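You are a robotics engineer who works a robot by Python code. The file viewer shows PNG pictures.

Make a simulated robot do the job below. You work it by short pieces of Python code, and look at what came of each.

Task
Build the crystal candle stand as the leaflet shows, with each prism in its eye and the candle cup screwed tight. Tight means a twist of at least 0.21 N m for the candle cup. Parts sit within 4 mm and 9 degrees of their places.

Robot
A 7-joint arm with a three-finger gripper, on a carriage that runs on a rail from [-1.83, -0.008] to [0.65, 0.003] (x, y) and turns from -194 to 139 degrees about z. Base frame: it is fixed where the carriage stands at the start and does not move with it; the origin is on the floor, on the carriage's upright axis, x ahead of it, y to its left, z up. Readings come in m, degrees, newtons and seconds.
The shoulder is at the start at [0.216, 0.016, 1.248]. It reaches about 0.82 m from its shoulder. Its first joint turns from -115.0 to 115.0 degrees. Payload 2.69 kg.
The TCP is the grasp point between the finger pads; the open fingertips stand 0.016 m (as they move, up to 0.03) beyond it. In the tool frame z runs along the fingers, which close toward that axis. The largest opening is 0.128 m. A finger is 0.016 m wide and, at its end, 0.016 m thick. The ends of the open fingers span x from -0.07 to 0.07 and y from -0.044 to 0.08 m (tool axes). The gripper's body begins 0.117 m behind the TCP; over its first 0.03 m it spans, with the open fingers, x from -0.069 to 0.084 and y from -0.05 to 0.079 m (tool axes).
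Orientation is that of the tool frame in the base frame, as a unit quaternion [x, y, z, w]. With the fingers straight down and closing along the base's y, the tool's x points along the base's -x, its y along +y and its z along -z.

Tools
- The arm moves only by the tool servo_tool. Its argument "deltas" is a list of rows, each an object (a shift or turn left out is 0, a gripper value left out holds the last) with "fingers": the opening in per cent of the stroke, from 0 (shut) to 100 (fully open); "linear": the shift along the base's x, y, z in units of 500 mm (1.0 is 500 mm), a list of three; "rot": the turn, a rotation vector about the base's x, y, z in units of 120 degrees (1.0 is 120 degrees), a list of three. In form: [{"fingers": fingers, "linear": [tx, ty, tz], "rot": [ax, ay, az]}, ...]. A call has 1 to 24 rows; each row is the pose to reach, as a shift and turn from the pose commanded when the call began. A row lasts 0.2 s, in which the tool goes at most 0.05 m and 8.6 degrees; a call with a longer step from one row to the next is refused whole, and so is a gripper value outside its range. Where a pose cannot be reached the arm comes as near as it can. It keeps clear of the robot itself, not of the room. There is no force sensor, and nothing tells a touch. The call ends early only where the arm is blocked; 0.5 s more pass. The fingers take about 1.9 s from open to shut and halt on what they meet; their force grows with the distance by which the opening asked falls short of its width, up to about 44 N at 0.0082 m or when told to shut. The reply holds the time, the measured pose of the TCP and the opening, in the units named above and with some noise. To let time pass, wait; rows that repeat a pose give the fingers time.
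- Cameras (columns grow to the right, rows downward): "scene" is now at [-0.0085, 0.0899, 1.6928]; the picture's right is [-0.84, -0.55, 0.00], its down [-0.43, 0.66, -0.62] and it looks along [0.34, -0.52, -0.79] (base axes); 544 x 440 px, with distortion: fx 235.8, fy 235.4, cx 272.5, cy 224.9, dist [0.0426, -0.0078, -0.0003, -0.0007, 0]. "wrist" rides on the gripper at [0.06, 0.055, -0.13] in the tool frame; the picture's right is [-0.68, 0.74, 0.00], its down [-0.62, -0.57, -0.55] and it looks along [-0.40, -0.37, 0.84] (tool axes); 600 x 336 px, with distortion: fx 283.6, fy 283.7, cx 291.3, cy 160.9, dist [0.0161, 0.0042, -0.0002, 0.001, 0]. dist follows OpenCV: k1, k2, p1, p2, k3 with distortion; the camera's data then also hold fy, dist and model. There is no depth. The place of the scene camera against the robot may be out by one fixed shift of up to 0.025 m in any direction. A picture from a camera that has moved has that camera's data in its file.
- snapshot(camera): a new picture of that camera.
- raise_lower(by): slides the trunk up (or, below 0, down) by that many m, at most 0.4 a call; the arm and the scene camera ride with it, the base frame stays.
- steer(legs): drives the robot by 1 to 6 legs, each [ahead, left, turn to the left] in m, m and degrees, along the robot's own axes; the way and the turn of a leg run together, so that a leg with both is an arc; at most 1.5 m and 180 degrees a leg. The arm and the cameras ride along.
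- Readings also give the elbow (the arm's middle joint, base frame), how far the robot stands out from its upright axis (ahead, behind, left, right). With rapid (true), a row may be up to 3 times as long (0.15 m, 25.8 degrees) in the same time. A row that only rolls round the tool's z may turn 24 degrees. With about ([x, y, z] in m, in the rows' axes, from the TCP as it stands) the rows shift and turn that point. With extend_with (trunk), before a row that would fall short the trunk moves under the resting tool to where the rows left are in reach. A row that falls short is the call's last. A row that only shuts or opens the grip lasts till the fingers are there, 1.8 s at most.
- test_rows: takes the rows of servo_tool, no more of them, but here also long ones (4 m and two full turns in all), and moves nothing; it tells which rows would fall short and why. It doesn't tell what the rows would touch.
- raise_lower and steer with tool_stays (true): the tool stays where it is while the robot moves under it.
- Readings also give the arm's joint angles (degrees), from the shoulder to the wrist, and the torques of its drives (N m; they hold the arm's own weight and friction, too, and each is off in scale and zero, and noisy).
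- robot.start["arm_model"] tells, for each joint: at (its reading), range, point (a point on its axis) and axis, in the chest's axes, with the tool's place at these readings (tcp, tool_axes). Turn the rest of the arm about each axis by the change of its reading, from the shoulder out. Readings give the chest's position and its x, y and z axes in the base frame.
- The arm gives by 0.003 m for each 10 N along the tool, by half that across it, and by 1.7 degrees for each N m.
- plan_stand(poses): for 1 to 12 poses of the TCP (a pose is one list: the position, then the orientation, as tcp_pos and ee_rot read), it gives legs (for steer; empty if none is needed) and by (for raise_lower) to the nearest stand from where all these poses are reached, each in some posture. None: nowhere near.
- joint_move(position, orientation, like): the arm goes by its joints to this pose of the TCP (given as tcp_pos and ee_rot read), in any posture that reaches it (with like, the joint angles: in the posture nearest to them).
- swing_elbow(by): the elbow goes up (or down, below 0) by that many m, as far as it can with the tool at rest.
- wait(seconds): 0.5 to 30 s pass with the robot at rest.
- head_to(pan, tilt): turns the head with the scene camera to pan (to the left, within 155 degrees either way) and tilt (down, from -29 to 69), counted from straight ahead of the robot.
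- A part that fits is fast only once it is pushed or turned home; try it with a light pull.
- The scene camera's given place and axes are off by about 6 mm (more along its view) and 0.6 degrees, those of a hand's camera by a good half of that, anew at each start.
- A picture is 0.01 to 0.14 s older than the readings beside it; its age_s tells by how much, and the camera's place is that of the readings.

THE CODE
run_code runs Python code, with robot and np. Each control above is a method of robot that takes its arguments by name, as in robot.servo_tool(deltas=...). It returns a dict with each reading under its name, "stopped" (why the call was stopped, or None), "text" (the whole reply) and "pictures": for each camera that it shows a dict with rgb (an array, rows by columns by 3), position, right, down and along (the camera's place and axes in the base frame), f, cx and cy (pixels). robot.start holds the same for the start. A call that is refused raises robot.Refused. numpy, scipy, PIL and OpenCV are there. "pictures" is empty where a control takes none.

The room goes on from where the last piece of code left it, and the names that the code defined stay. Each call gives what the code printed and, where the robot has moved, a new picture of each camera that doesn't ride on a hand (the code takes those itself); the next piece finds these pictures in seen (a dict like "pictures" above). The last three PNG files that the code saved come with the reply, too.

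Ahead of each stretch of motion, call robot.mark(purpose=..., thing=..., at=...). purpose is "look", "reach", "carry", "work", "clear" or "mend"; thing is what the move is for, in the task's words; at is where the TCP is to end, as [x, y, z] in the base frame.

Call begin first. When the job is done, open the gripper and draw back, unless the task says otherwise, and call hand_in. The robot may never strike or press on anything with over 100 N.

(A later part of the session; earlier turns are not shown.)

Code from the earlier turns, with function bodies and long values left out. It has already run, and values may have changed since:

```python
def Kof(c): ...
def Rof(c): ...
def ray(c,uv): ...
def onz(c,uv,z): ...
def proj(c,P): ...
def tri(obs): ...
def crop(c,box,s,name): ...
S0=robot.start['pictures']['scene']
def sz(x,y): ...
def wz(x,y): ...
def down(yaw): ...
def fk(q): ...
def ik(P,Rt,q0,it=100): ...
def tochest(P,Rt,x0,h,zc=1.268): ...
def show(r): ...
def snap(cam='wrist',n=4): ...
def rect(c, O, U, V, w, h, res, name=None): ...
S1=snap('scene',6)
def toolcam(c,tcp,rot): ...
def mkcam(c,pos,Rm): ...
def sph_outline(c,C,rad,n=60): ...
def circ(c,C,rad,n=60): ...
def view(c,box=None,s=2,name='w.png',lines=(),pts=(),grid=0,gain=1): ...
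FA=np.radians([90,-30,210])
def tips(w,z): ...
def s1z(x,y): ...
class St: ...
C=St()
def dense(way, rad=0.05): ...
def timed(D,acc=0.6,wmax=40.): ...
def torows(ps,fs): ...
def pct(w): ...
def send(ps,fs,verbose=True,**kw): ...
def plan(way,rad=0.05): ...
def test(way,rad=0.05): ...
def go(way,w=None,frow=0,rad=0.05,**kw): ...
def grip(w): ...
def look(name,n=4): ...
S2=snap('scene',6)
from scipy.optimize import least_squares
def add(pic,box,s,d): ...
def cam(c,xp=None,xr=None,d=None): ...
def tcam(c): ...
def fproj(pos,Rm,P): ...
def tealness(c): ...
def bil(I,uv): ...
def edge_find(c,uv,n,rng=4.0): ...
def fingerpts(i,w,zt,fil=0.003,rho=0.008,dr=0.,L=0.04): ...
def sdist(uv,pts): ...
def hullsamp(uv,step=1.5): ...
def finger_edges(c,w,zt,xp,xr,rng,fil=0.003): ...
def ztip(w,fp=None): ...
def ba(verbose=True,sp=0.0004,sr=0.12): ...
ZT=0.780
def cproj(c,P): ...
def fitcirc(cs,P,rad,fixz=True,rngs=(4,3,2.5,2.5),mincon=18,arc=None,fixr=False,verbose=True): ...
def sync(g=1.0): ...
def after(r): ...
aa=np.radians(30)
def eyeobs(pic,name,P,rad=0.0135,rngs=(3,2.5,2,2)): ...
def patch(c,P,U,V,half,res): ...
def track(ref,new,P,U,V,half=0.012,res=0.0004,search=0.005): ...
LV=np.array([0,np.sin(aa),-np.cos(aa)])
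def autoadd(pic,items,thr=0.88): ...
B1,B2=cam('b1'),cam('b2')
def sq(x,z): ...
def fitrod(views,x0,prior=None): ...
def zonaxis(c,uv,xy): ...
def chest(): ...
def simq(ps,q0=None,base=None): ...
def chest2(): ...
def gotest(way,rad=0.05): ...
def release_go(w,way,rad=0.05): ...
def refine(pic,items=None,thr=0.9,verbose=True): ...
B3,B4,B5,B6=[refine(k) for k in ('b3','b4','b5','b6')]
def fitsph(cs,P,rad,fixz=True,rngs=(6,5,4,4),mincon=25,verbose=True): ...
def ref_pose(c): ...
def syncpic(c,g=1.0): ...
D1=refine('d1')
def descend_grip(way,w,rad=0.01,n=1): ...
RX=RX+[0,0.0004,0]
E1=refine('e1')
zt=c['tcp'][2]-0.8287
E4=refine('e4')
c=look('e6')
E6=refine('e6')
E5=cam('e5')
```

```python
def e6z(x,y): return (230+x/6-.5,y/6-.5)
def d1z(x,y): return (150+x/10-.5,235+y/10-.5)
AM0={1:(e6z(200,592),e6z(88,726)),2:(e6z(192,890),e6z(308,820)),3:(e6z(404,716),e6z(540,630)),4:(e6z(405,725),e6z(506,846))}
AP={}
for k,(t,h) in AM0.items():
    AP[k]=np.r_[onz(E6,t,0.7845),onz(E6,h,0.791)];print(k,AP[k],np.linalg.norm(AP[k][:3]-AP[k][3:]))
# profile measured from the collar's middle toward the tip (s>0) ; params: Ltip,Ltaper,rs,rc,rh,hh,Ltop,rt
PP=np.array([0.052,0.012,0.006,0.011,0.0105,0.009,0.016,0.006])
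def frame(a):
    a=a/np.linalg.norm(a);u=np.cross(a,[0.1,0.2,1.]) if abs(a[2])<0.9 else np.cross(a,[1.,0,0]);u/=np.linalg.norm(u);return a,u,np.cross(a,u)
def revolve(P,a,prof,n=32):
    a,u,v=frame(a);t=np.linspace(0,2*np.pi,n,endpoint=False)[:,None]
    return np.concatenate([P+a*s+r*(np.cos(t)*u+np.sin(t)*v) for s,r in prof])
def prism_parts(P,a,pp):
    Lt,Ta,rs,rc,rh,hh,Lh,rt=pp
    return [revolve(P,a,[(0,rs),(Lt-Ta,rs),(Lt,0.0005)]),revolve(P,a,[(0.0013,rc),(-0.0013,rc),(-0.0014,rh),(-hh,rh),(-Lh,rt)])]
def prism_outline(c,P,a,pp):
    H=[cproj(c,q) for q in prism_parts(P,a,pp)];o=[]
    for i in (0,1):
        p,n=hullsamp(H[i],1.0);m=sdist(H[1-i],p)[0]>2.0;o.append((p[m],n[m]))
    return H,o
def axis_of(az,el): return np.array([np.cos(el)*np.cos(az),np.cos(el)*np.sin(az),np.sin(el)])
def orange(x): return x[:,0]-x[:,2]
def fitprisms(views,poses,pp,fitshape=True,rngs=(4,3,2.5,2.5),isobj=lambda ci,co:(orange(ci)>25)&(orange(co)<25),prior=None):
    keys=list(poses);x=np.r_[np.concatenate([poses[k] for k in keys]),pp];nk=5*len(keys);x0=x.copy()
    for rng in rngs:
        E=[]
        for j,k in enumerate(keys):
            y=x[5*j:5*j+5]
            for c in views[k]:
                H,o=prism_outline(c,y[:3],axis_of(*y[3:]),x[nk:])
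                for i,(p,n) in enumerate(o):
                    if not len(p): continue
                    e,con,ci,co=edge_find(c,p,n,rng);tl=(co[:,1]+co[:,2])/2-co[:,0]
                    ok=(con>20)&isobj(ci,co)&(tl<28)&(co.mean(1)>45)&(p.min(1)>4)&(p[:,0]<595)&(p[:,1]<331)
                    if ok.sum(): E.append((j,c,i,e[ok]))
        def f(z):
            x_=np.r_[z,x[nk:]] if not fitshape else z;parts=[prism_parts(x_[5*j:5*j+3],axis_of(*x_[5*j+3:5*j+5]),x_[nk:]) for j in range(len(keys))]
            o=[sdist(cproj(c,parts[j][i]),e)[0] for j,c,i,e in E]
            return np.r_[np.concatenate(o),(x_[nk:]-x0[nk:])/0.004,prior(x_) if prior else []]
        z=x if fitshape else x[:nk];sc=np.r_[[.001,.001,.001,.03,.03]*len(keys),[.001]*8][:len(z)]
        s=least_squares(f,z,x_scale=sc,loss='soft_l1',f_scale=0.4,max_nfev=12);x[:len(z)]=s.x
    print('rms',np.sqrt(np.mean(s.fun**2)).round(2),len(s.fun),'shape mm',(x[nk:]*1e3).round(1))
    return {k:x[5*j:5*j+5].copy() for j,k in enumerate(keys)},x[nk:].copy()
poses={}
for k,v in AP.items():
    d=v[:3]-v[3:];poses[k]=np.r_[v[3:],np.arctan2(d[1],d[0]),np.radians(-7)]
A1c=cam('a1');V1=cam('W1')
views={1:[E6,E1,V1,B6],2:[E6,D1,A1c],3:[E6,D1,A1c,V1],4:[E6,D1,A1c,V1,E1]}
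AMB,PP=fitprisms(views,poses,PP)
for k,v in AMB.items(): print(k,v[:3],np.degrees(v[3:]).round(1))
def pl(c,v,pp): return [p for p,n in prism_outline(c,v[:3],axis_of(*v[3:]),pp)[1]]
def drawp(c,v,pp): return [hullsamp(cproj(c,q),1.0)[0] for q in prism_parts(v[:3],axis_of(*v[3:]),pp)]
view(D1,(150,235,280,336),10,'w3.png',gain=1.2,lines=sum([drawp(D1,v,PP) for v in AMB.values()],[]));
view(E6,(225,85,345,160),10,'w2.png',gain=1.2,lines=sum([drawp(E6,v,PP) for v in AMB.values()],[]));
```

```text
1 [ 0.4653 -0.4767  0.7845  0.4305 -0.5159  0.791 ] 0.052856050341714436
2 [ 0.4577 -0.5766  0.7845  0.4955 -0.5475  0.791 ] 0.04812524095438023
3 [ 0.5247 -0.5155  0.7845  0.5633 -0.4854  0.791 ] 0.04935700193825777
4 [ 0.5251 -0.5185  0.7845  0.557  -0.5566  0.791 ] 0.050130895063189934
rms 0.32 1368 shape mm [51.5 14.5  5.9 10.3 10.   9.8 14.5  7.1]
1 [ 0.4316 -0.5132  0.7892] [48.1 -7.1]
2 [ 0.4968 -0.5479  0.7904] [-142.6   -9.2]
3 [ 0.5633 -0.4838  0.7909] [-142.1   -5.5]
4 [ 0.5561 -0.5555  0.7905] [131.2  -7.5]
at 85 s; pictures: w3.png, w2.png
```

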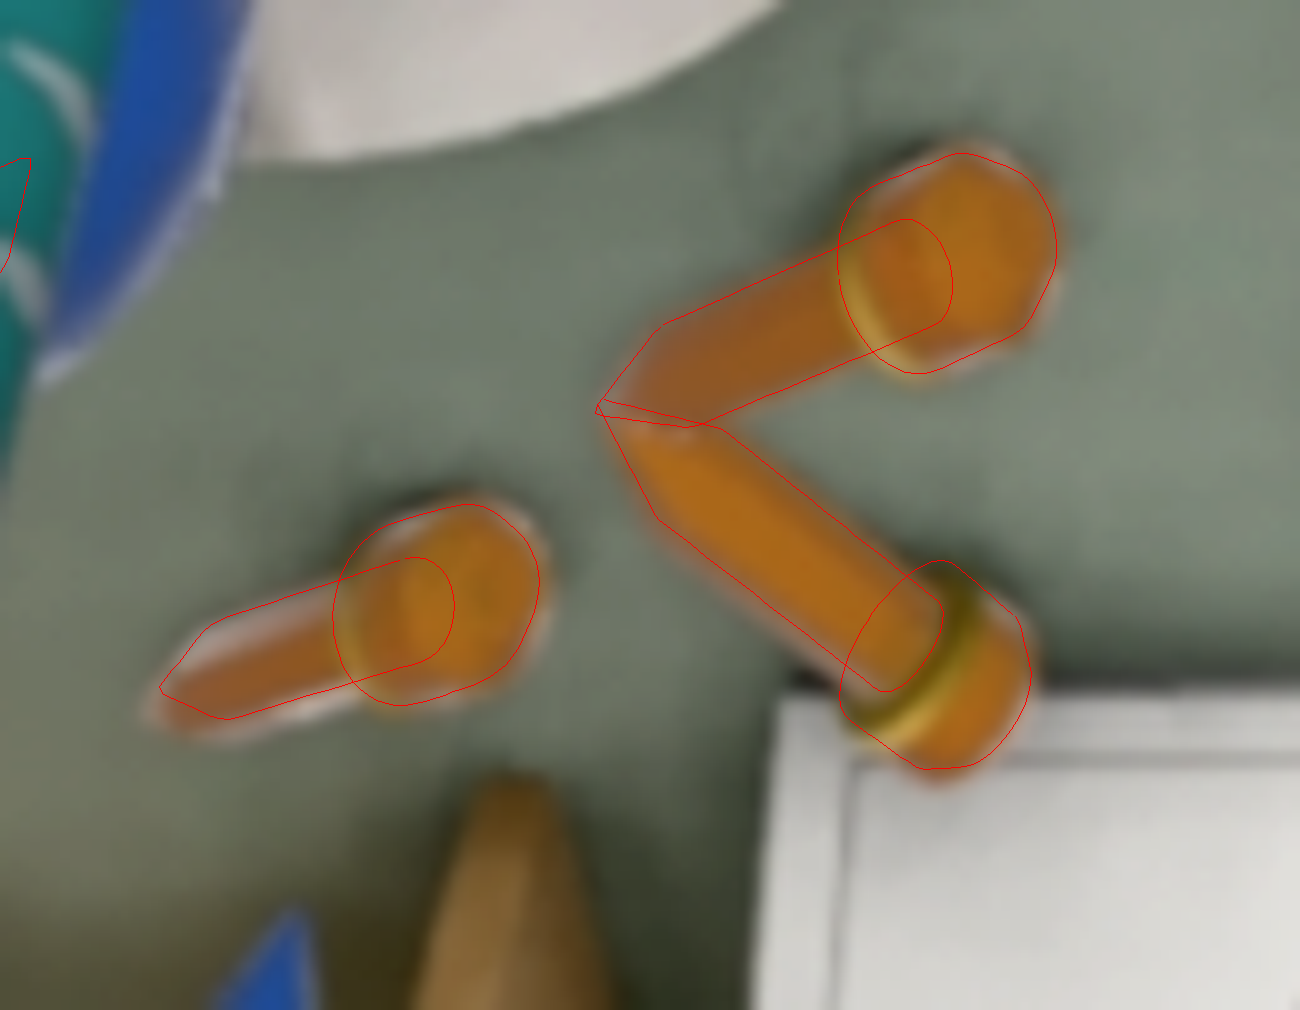

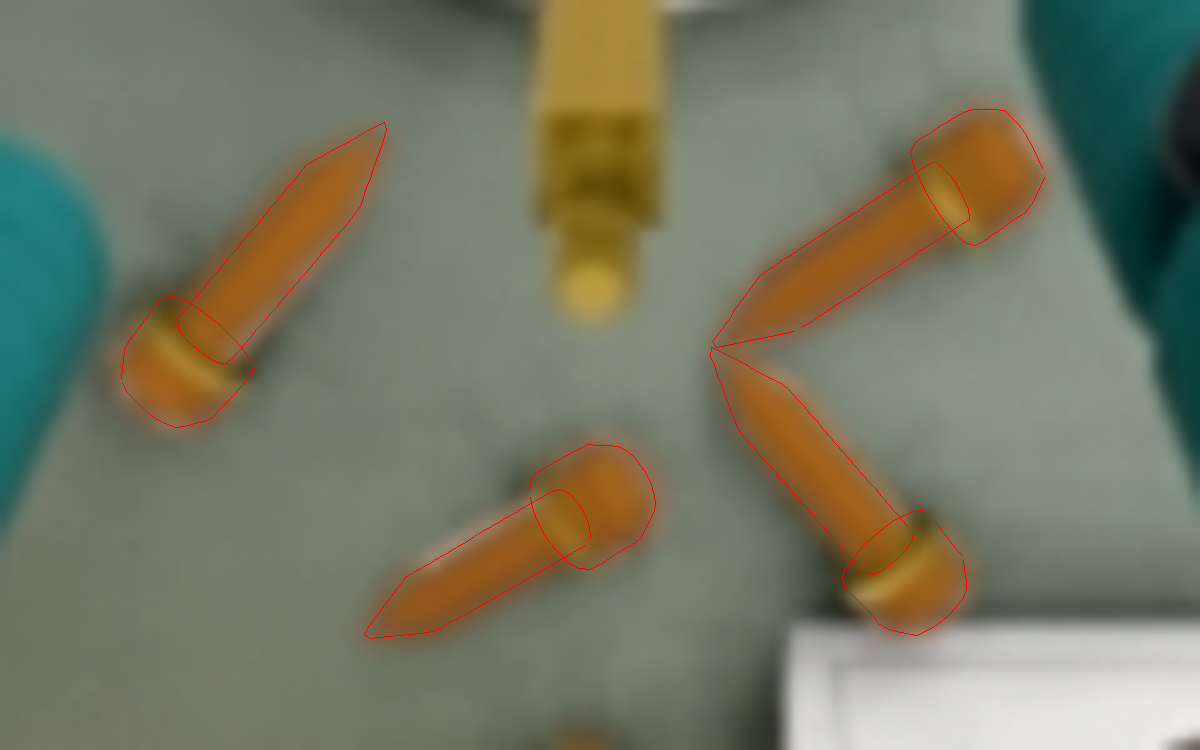

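```python
view(B6,(110,145,310,300),7,'w1.png',gain=1.2,grid=10);
view(B1,(55,135,265,245),7,'w2.png',gain=1.2,grid=10);
view(E5,(40,200,290,336),6,'w3.png',gain=1.2,grid=10);
```

```text
at 85 s; pictures: w1.png, w2.png, w3.png
```

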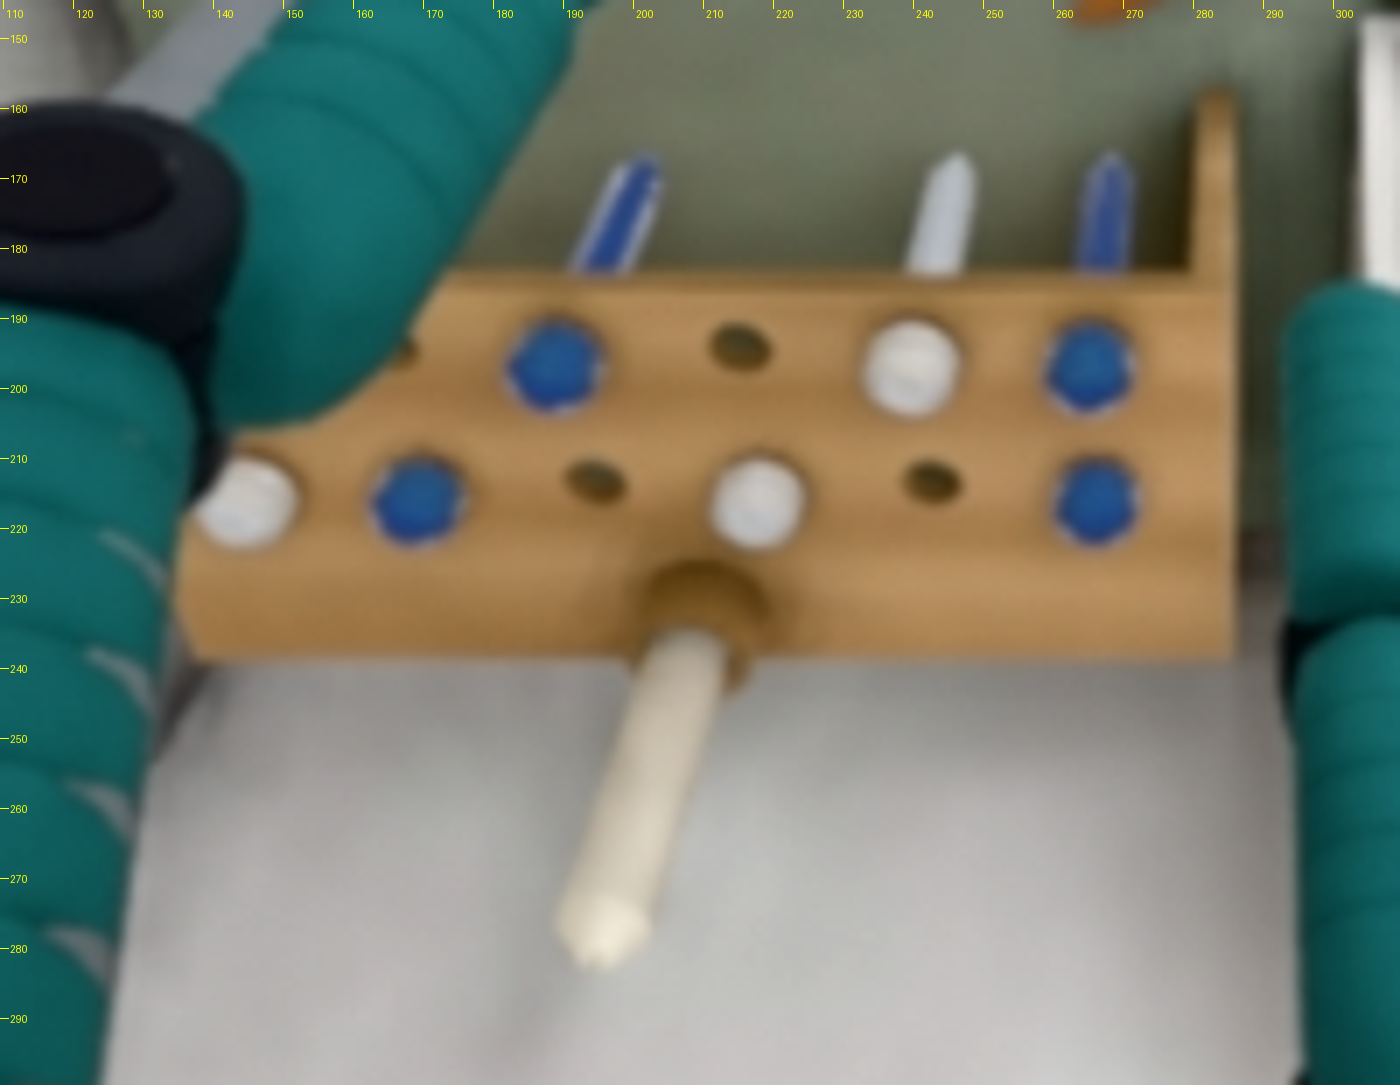

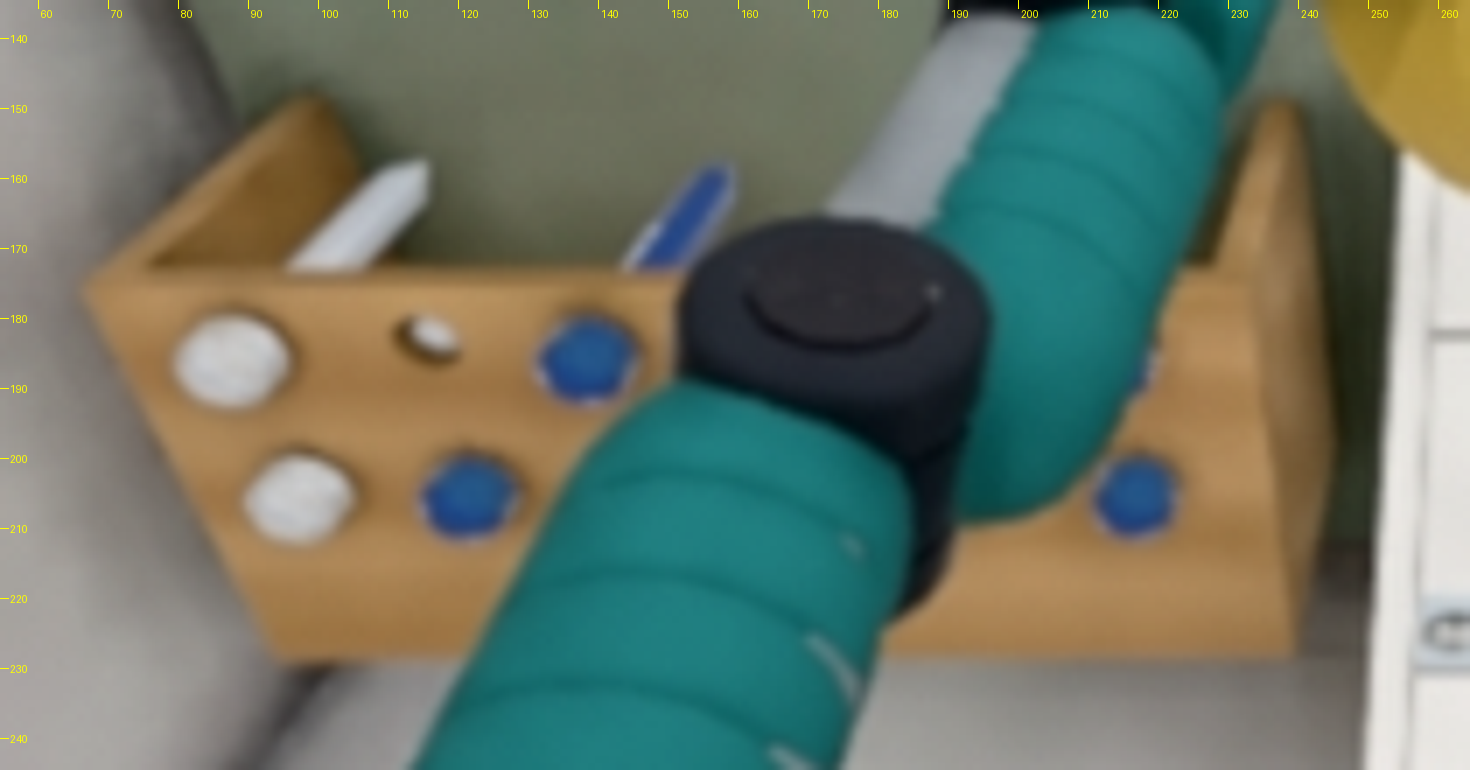

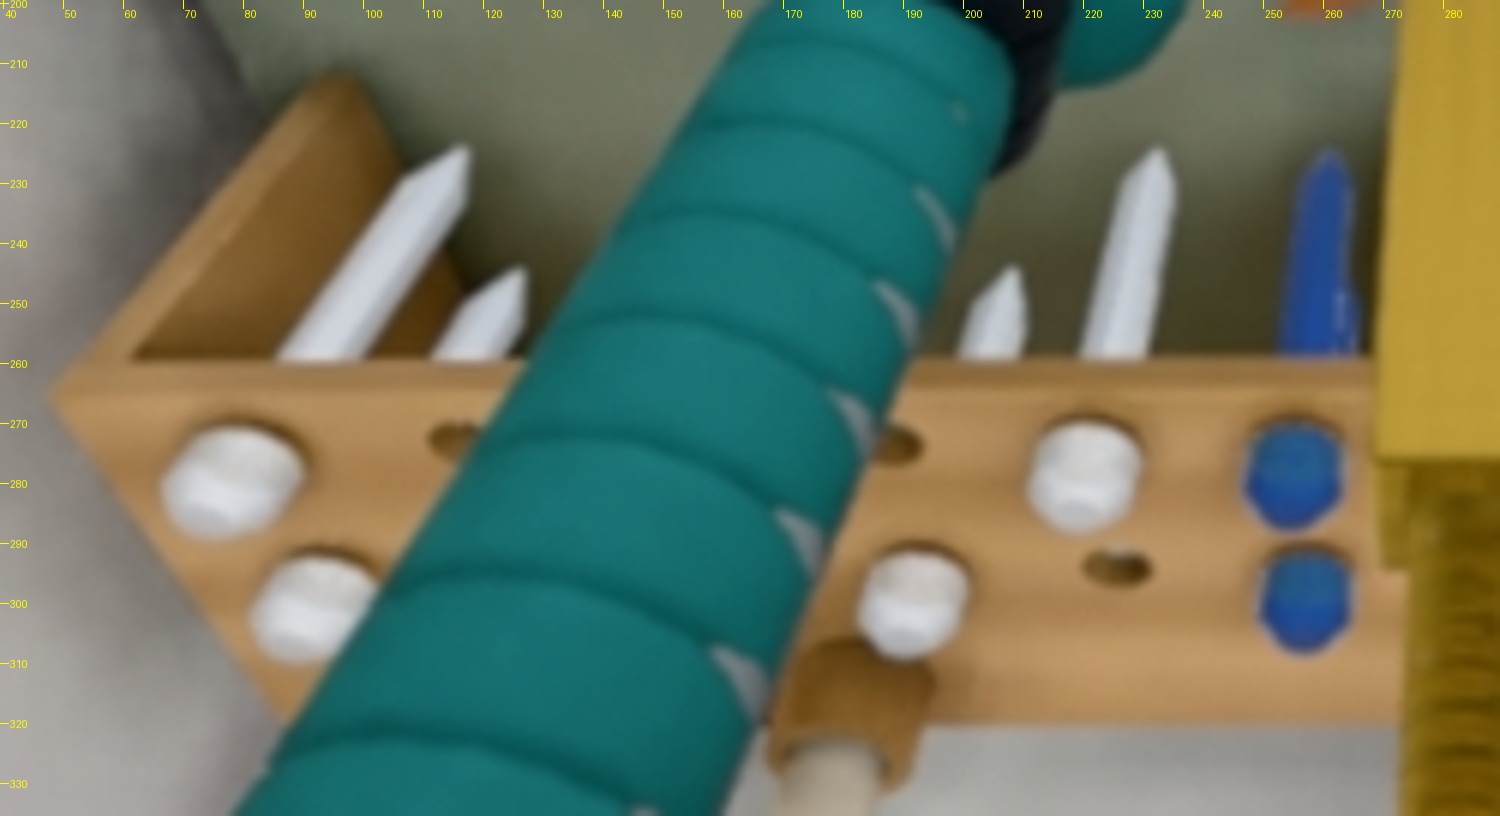

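```python
def Z(box,s): return lambda x,y:(box[0]+x/s-.5,box[1]+y/s-.5)
f6,f1,f5=Z((110,145),7),Z((55,135),7),Z((40,200),6)
T={}
for n,o in {'F0':[(B1,f1(232,361)),(E5,f5(232,482))],'B0':[(B1,f1(299,499)),(B6,f6(245,503))],'B1':[(B1,f1(468,498)),(B6,f6(417,503))],'F2':[(B1,f1(587,360)),(B6,f6(555,367))],
 'B5':[(B1,f1(1135,497)),(B6,f6(1097,503)),(E5,f5(1305,602))],'F5':[(B6,f6(1089,367)),(E5,f5(1294,477))],'F4':[(B6,f6(912,368)),(E5,f5(1085,477))],'B3':[(B6,f6(758,504)),(E5,f5(914,604))],
 'hB4':[(B6,f6(933,483)),(E5,f5(1118,569))],'tipF0':[(B1,f1(428,160)),(E5,f5(468,145))],'tipF4':[(B6,f6(962,152)),(E5,f5(1161,147))],'tipF5':[(B6,f6(1113,152)),(E5,f5(1331,148))],
 'rackFL':[(B1,f1(82,287)),(E5,f5(47,397))],'rackBR':[(B1,f1(1293,657)),(B6,f6(1238,659))],'rackfootL':[(B1,f1(308,92)),(E5,f5(335,72))],
 'candle':[(B6,f6(598,968)),(V1,wz(160,508))]}.items():
    T[n],e=tri(o);print(n,T[n],e)
print('rackBL',onz(B1,f1(280,663),0.884))
print('table left edge',onz(E5,[wz(30,75),wz(160,425)],ZT),onz(B6,[wz(165,5),wz(240,230)],ZT))
view(D1,(0,20,110,120),9,'w1.png',gain=1.2,grid=10);
view(snap('scene',6),(280,120,420,320),6,'w2.png',gain=1.2,grid=10);
view(B6,(60,0,200,170),5,'w3.png',gain=1.2,grid=10);
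```

```text
F0 [ 0.2511 -0.6172  0.8847] [array([-0., -0.]), array([ 0., -0.])]
B0 [ 0.2482 -0.666   0.8815] [array([-0.,  0.]), array([ 0., -0.])]
B1 [ 0.2929 -0.6648  0.8826] [array([-0.,  0.]), array([ 0., -0.])]
F2 [ 0.3371 -0.6181  0.8831] [array([-0.,  0.]), array([ 0., -0.])]
B5 [ 0.4685 -0.6626  0.8842] [array([-0.1, -0.1]), array([0.1, 0.1]), array([-0. , -0.1])]
F5 [ 0.4685 -0.6158  0.8849] [array([0.2, 0. ]), array([-0.2, -0. ])]
F4 [ 0.425  -0.6171  0.8841] [array([0.1, 0. ]), array([-0.2, -0. ])]
B3 [ 0.3814 -0.6631  0.8845] [array([0.2, 0. ]), array([-0.2, -0. ])]
hB4 [ 0.4251 -0.6635  0.8761] [array([0.1, 0. ]), array([-0.1, -0. ])]
tipF0 [ 0.2513 -0.6175  0.791 ] [array([-0.1,  0. ]), array([ 0.2, -0. ])]
tipF4 [ 0.4255 -0.6164  0.7919] [array([0., 0.]), array([-0., -0.])]
tipF5 [ 0.4685 -0.6154  0.7928] [array([0.1, 0. ]), array([-0.1, -0. ])]
rackFL [ 0.2162 -0.6006  0.8764] [array([-0.1, -0. ]), array([ 0.2, -0. ])]
rackBR [ 0.5048 -0.724   0.8823] [array([ 0.1, -0.2]), array([-0.1,  0.2])]
rackfootL [ 0.2212 -0.5987  0.7847] [array([0.1, 0. ]), array([-0.2,  0. ])]
candle [ 0.361  -0.7073  0.9847] [array([ 0.4, -0.8]), array([-0.4,  0.8])]
rackBL [ 0.2237 -0.7245  0.884 ]
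table left edge [[ 0.2263 -0.3583  0.78  ]
 [ 0.1933 -0.6043  0.78  ]] [[ 0.2069 -0.3372  0.78  ]
 [ 0.2025 -0.5131  0.78  ]]
at 85 s; pictures: w1.png, w2.png, w3.png
```

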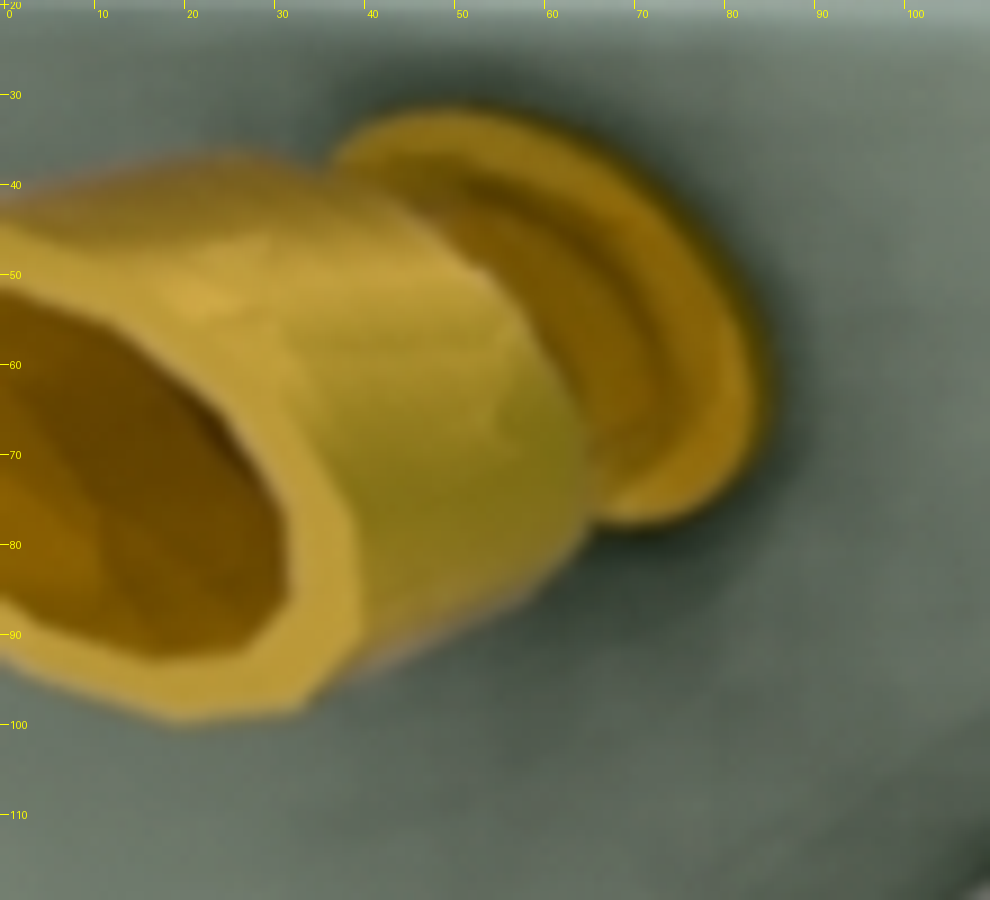

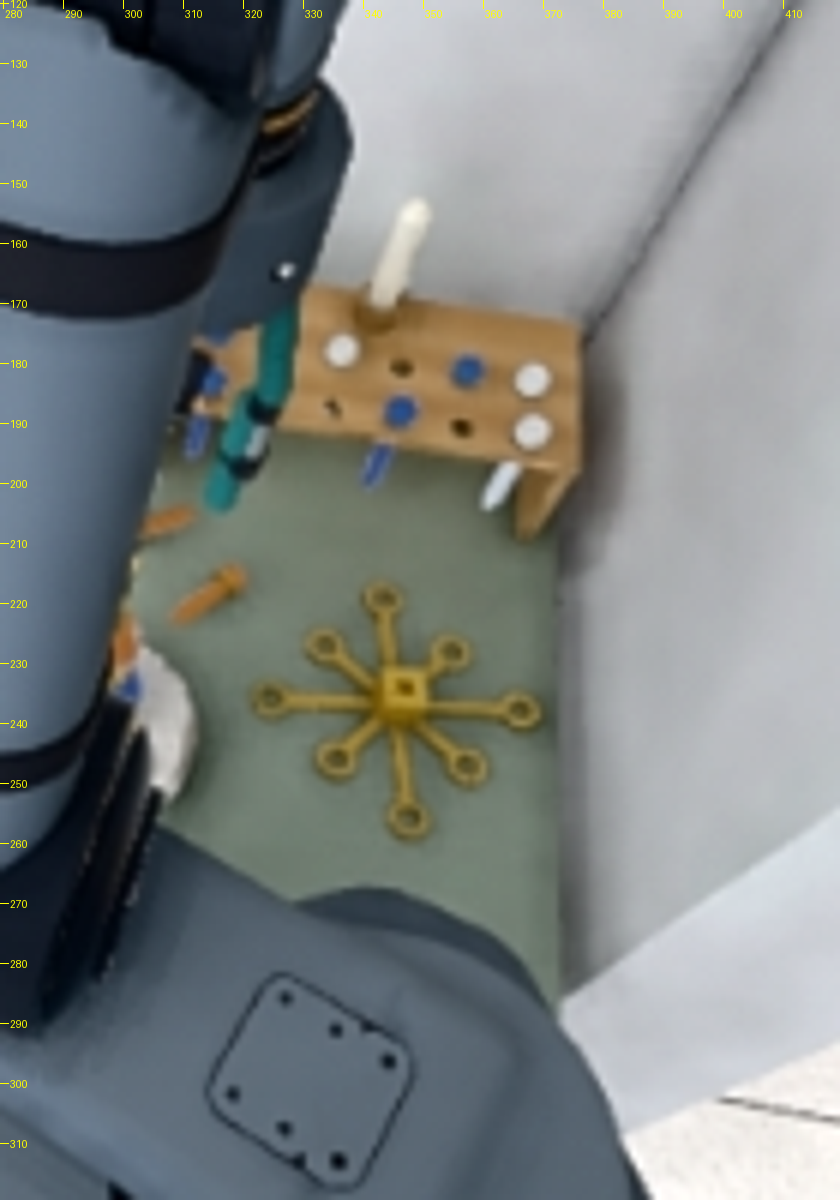

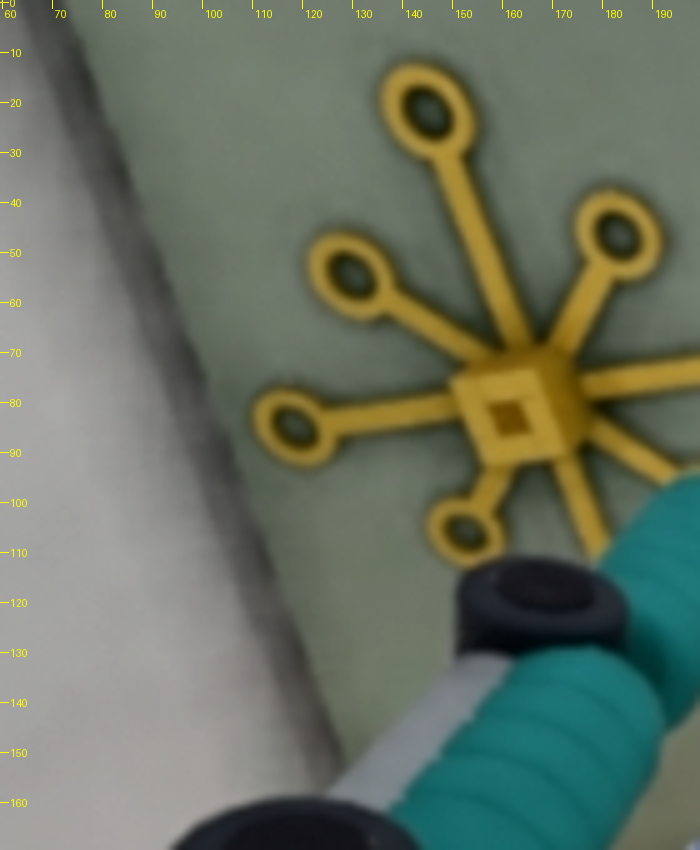

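```python
def hline(c,uv):
    d=ray(c,uv)[0][:2];return c['position'][:2],d/np.linalg.norm(d)
def hx(L):
    A=np.zeros((2,2));b=np.zeros(2)
    for o,d in L: M=np.eye(2)-np.outer(d,d);A+=M;b+=M@o
    return np.linalg.solve(A,b)
Sn=snap('scene',4)
print('corner',hx([hline(Sn,Z((280,120),6)(690,170)),hline(B1,wz(130,562))]),hx([hline(Sn,Z((280,120),6)(690,170)),hline(B1,f1(290,715))]))
for c_,uv in ((B1,wz(130,562)),(Sn,Z((280,120),6)(690,170))):
    o,d=hline(c_,uv);print([ (o+d*(y-o[1])/d[1]).round(3) for y in (-0.75,-0.767)])
print('scene err at rack F0',onz(Sn,Z((280,120),6)(532,432),0.884),T['F0'])
print('pillar edge',hx([hline(Sn,Z((280,120),6)(700,912)),hline(S0,(306,120))]))
print('wall/cab back',onz(B1,wz(1100,445),0.834))
cupT=tri([(D1,Z((0,20),9)(60,478)),(cam('W0'),Z((0,60),6)(446,298))]);print('cup top',cupT)
print('cup foot',fitcirc([D1],(0.457,-0.264,0.783),0.018,arc=(-40,120)))
view(S1,(170,0,330,170),6,'w1.png',gain=1.5,grid=10);
view(S2,(140,95,260,230),7,'w2.png',gain=1.5,grid=10);
view(S0,(0,100,120,290),6,'w3.png',gain=1.5,grid=10);
```

```text
corner [ 0.169  -0.8064] [ 0.1713 -0.8006]
[array([ 0.217, -0.75 ]), array([ 0.203, -0.767])]
[array([ 0.191, -0.75 ]), array([ 0.185, -0.767])]
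scene err at rack F0 [ 0.2456 -0.6217  0.884 ] [ 0.2511 -0.6172  0.8847]
pillar edge [ 0.1625 -0.2799]
wall/cab back [ 1.1675 -0.7512  0.834 ]
cup top (array([ 0.4545, -0.2695,  0.8249]), [array([ 0.3, -0.4]), array([-0.2,  0.1])])
circle [ 0.4552 -0.2635  0.783 ] dia mm 37.7 rms 0.6 n 49
cup foot [ 0.4552 -0.2635  0.783   0.0189]
at 85 s; pictures: w1.png, w2.png, w3.png
```

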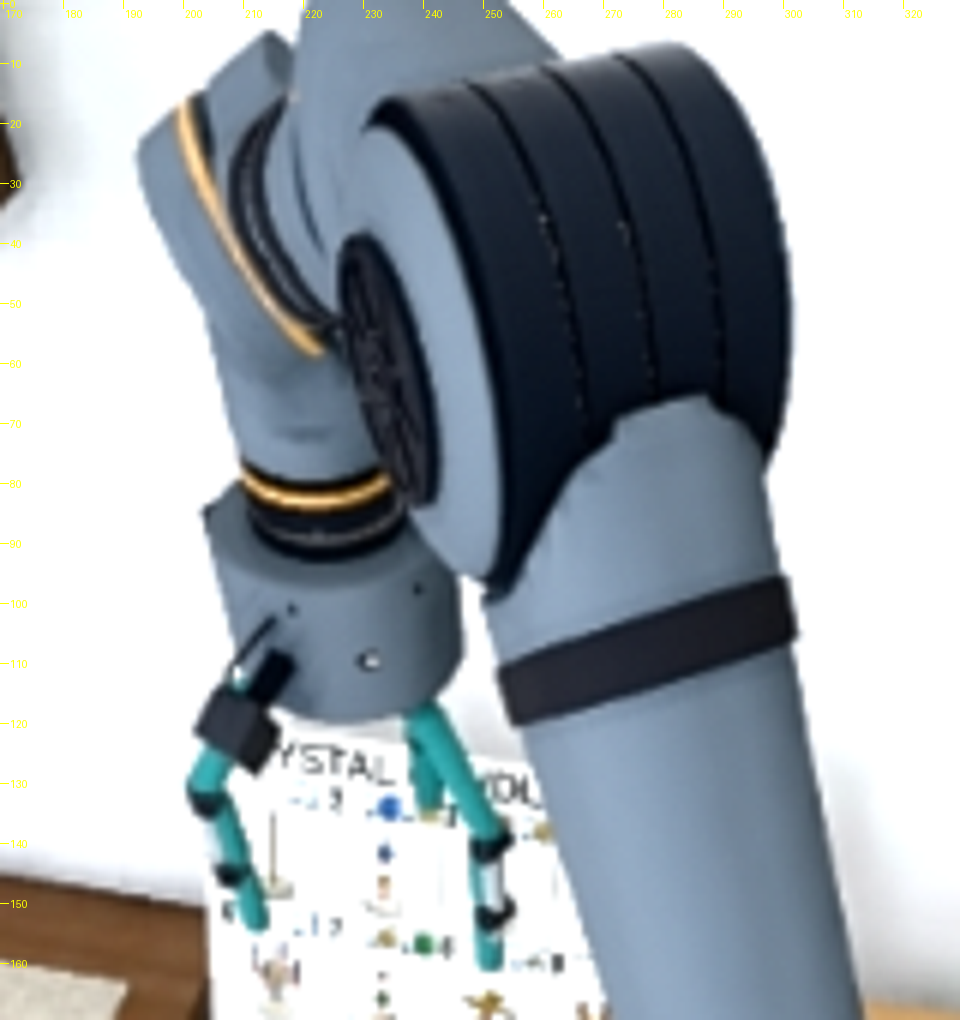

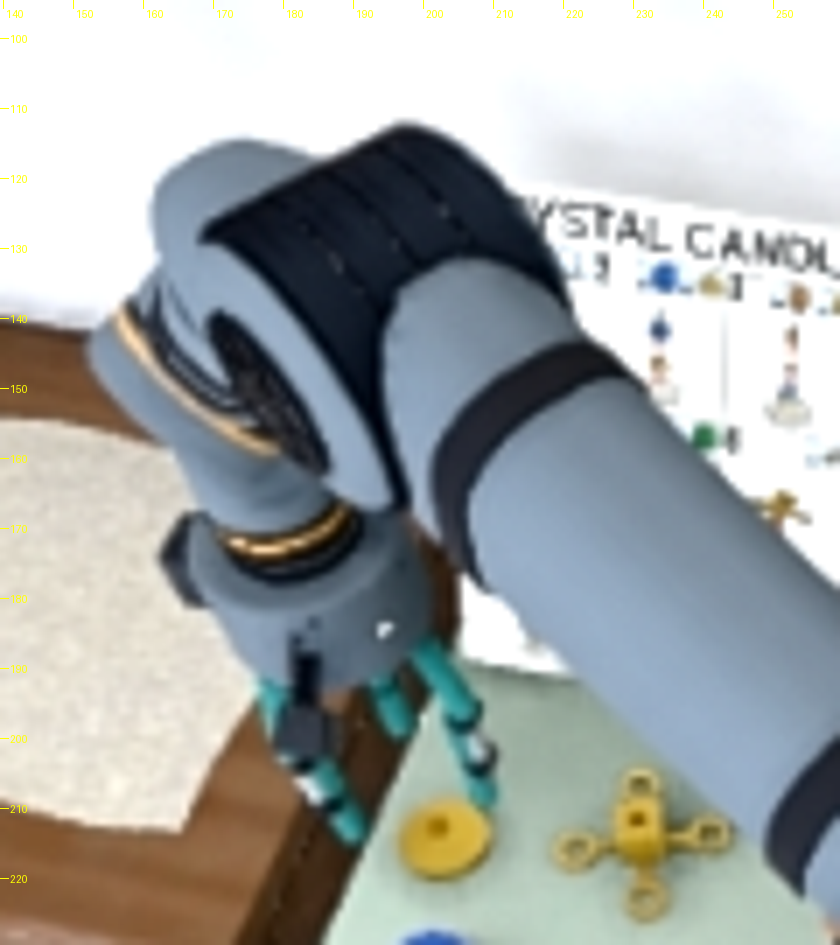

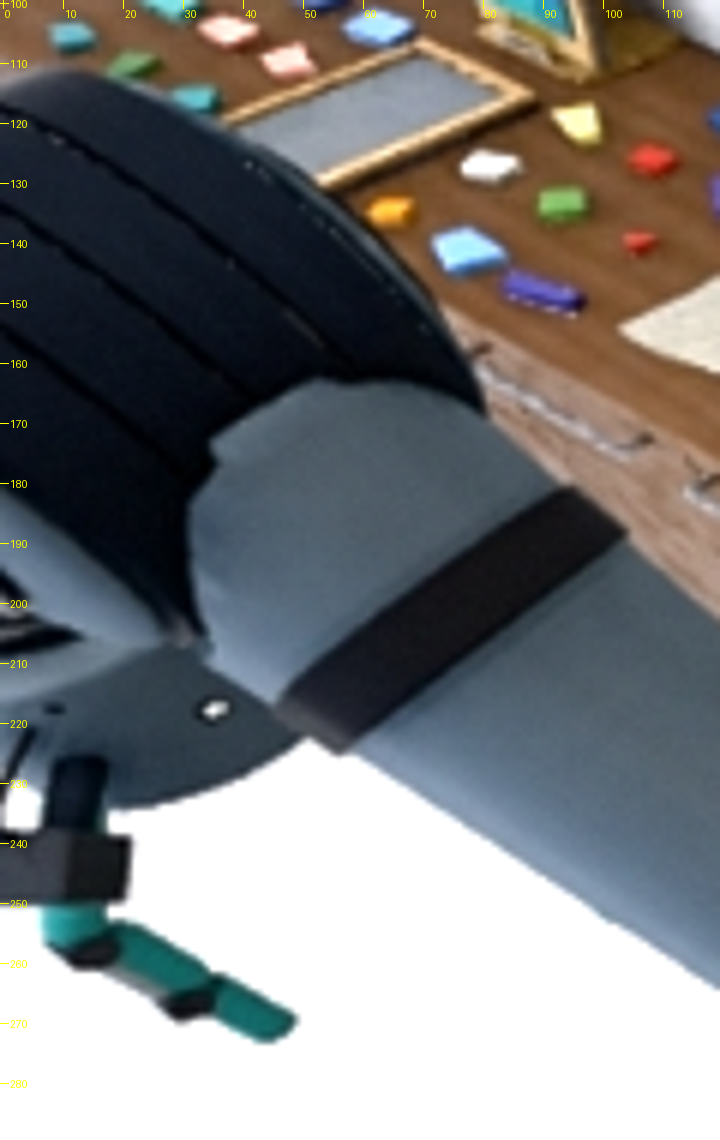

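```python
def onplane(c,uv,n,d):
    r=ray(c,uv)[0];o=c['position'];return o+r*(d-o@n)/(r@n)
e2=np.array([np.cos(FA[1]),np.sin(FA[1]),0]);n2=np.array([-e2[1],e2[0],0])
e1=np.array([0,1.,0]);n1=np.array([1.,0,0])
tc=tcam('e1')
for w,a,b,a1_,b1_ in [(0.128,(41,346),(216,231),(1030,148),(872,80)),(0.088,(238,341),(335,235),(836,223),(761,142)),(0.068,(303,346),(381,243),(770,258),(718,172)),(0.0553,(349,351),(411,247),(733,280),(695,190)),(0.0372,(402,368),(448,261),(685,313),(660,216))]:
    for l in (0.010,0.012):
        o=[]
        for uv,e,n in ((a,e2,n2),(a1_,e1,n1),(b,e2,n2),(b1_,e1,n1)):
            P=onplane(tc,wz(*uv),n,l);o.append((round((P@e-w/2)*1e3,1),round((P[2]-ztip(w))*1e3,1)))
        print(w,l,[tuple(map(float,x)) for x in o])
```

```text
0.128 0.01 [(16.5, -82.0), (15.8, -82.9), (14.1, -41.7), (15.5, -42.1)]
0.128 0.012 [(14.7, -83.9), (14.8, -85.6), (12.5, -44.9), (14.5, -46.5)]
0.088 0.01 [(15.7, -82.9), (16.1, -83.5), (14.9, -41.7), (16.1, -43.5)]
0.088 0.012 [(14.6, -85.1), (15.9, -86.6), (13.8, -45.2), (15.9, -48.3)]
0.068 0.01 [(16.6, -82.9), (16.1, -83.4), (15.4, -42.2), (16.2, -44.0)]
0.068 0.012 [(15.7, -85.2), (16.3, -86.6), (14.6, -45.7), (16.4, -48.8)]
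0.0553 0.01 [(15.9, -82.1), (16.0, -83.0), (15.4, -41.0), (16.7, -44.4)]
0.0553 0.012 [(15.3, -84.5), (16.5, -86.3), (14.8, -44.6), (17.1, -49.2)]
0.0372 0.01 [(15.6, -83.1), (15.7, -82.5), (15.5, -42.7), (16.4, -43.2)]
0.0372 0.012 [(15.3, -85.4), (16.6, -85.8), (15.1, -46.2), (17.2, -48.0)]
at 85 s; pictures: none, as the robot has not moved
```

```python
def handsph(w):
    # spheres (x,y,z,r) in the tool frame
    S=[];zt_=ztip(w)
    for an in FA:
        e=np.array([np.cos(an),np.sin(an),0]);t=np.array([-e[1],e[0],0]);Zv=np.array([0,0,1.])
        for k in np.linspace(0,2*np.pi,12,endpoint=False): S.append([*(e*(w/2+.008)+0.0056*(np.cos(k)*e+np.sin(k)*t)+Zv*(zt_-0.0024)),0.0024])
        for z in np.arange(0.008,0.041,0.004): S.append([*(e*(w/2+.008)+Zv*(zt_-z)),0.008])
        for z in np.arange(0.042,0.085,0.006): S.append([*(e*(w/2+.016)+Zv*(zt_-z)),0.0125])
        a=e*(w/2+.016)+Zv*(zt_-0.083);b=e*0.0405+Zv*-0.116
        for u in np.linspace(0,1,9): S.append([*(a+(b-a)*u),0.011])
    for z in np.arange(-0.122,-0.201,-0.008):
        for k in np.linspace(0,2*np.pi,36,endpoint=False): S.append([0.045*np.cos(k),0.045*np.sin(k),z,0.0055])
    for r in (0,0.01,0.02,0.03,0.038):
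        for k in np.linspace(0,2*np.pi,18,endpoint=False): S.append([r*np.cos(k),r*np.sin(k),-0.122,0.005])
    for k in np.radians([105,125,145,165]):
        for z in (-0.165,-0.185): S.append([0.053*np.cos(k),0.053*np.sin(k),z,0.014])
    S+=[[0.061,0.056,-0.138,0.025],[0.045,0.042,-0.155,0.014],[0,0,-0.22,0.042],[0,0,-0.245,0.045],[0,0,-0.28,0.07]]
    return np.array(S)
def sd_cyl(P,xy,r,z0,z1):
    a=np.hypot(P[:,0]-xy[0],P[:,1]-xy[1])-r;b=np.maximum(z0-P[:,2],P[:,2]-z1)
    return np.minimum(np.maximum(a,b),0)+np.hypot(np.maximum(a,0),np.maximum(b,0))
def sd_box(P,lo,hi):
    q=np.maximum(np.array(lo)-P,P-np.array(hi));return np.minimum(q.max(1),0)+np.linalg.norm(np.maximum(q,0),axis=1)
def sd_cap(P,a,b,r):
    a=np.array(a,float);b=np.array(b,float);u=np.clip((P-a)@(b-a)/((b-a)@(b-a)),0,1);return np.linalg.norm(P-a-u[:,None]*(b-a),axis=1)-r
def sd_leaf(P):
    Q=P-np.array([0.539,-0.5745,0.784]);L=np.c_[Q[:,0],Q@-LV,Q@np.array([0,np.cos(aa),np.sin(aa)])]
    return sd_box(L,[0,-0.003,-0.01],[0.42,0.30,0])
ENV={'wall':lambda P:sd_box(P,[0,-1,0],[0.185,-0.25,3]),'back':lambda P:P[:,1]+0.765,'leaf':sd_leaf,
 'rack':lambda P:sd_box(P,[0.216,-0.725,0.78],[0.504,-0.598,0.877]),'candle':lambda P:np.minimum(sd_cyl(P,(0.361,-0.706),0.011,0.87,0.99),sd_cyl(P,(0.361,-0.706),0.018,0.87,0.91)),
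 'marble':lambda P:sd_cyl(P,RX,0.07,0.78,0.815),'stack':lambda P:np.minimum(sd_cyl(P,RX,0.028,0.81,0.885),sd_cyl(P,RX,0.02,0.88,0.945)),'rod':lambda P:sd_cyl(P,RX,0.007,0.8,1.072),
 'green':lambda P:sd_cyl(P,(0.747,-0.298),0.023,0.78,0.82),'ring1':lambda P:sd_cyl(P,(0.818,-0.325),0.016,0.78,0.792),'star4':lambda P:np.minimum(sd_cyl(P,(0.800,-0.458),0.055,0.78,0.786),sd_cyl(P,(0.8,-0.458),0.02,0.78,0.81)),
 'dish':lambda P:sd_cyl(P,(0.646,-0.517),0.029,0.78,0.795),'cup':lambda P:sd_cyl(P,(0.455,-0.268),0.02,0.78,0.827),'table':lambda P:P[:,2]-ZT}
def clear(p,r,w,skip=(),extra=None):
    S=handsph(w)
    if extra is not None: S=np.r_[S,extra]
    P=p+r.apply(S[:,:3]);return {k:round(float((f(P)-S[:,3]).min()*1e3),1) for k,f in ENV.items() if k not in skip}
def pathclear(way,w,skip=(),extra=None,rad=0.05,lim=40):
    D=dense([(C.p,C.r)]+list(way),rad);o={}
    for d in D[::3]+[D[-1]]:
        for k,v in clear(d[0],d[1],w,skip,extra).items(): o[k]=min(o.get(k,1e9),v)
    return {k:v for k,v in sorted(o.items(),key=lambda x:x[1]) if v<lim}
for yaw in (-47,-80,-110):
    way=[((0.455,-0.268,1.118),down(yaw)),((0.455,-0.268,0.83),down(yaw),0.14)]
    print(yaw,pathclear(way,0.066,rad=0.04));_=test(way,0.04);print(simq(plan(way,0.04))[-1])
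```

```text
-47 {'marble': 2.9, 'cup': 13.0, 'rod': 19.0, 'table': 20.6, 'stack': 32.9}
15 every row is in reach
(array([-58., 115.,  65., 133.,   5., -21., -65.]), True)
-80 {'cup': 13.0, 'marble': 18.4, 'rod': 19.7, 'table': 20.6}
16 every row is in reach
(array([-58., 115.,  65., 133.,   5., -21., -32.]), True)
-110 {'cup': 13.0, 'marble': 17.2, 'table': 20.6, 'rod': 21.1}
19 every row is in reach
(array([-58., 114.,  65., 133.,   5., -21.,  -2.]), True)
at 85 s; pictures: scene
```

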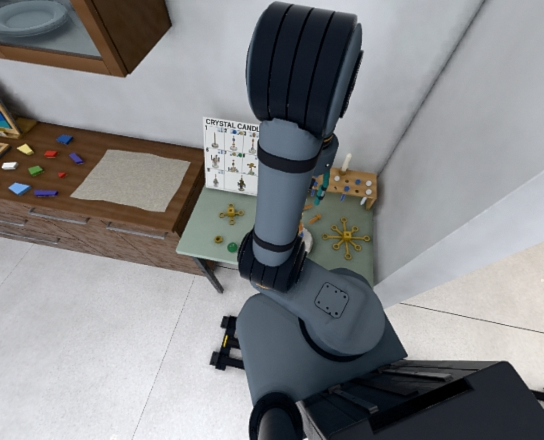

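```python
robot.mark(purpose='reach',thing='candle cup',at=[0.455,-0.268,0.83])
C.p=C.p+[0.001,0,0.0005]
way=[((0.455,-0.268,1.118),down(-70),0.16),((0.455,-0.268,0.88),down(-85),0.14)]
print(pathclear(way,0.066,rad=0.04));gotest(way,0.04);go(way,rad=0.04)
c=look('f1');F1=refine('f1')
view(F1,None,2,'w2.png',gain=1.2);
view(F1,(245,55,335,150),10,'w1.png',gain=1.2,grid=10,lines=[circ(F1,(0.455,-0.268,0.825),0.0165)]);
```

```text
{'rod': 19.7, 'cup': 27.8}
t 87.8 rows 14 tcp [0.4552, -0.268, 0.8809] err mm [0.2 0.  0.9] deg [-0.15 -0.33 -0.06] grip 0.0655 q [-65.4, 120.3, 54.4, 134.0, 0.1, -9.7, -25.4] tq [-0.02, 0.06, -12.42, -0.3, -0.02, 0.17, -0.02] chest z 1.2574 stopped None
f1 2 adj mm [ 0.13 -0.4   0.2 ] deg [-0.07  0.    0.06] rms 0.14
at 88 s; pictures: scene, w2.png, w1.png
```

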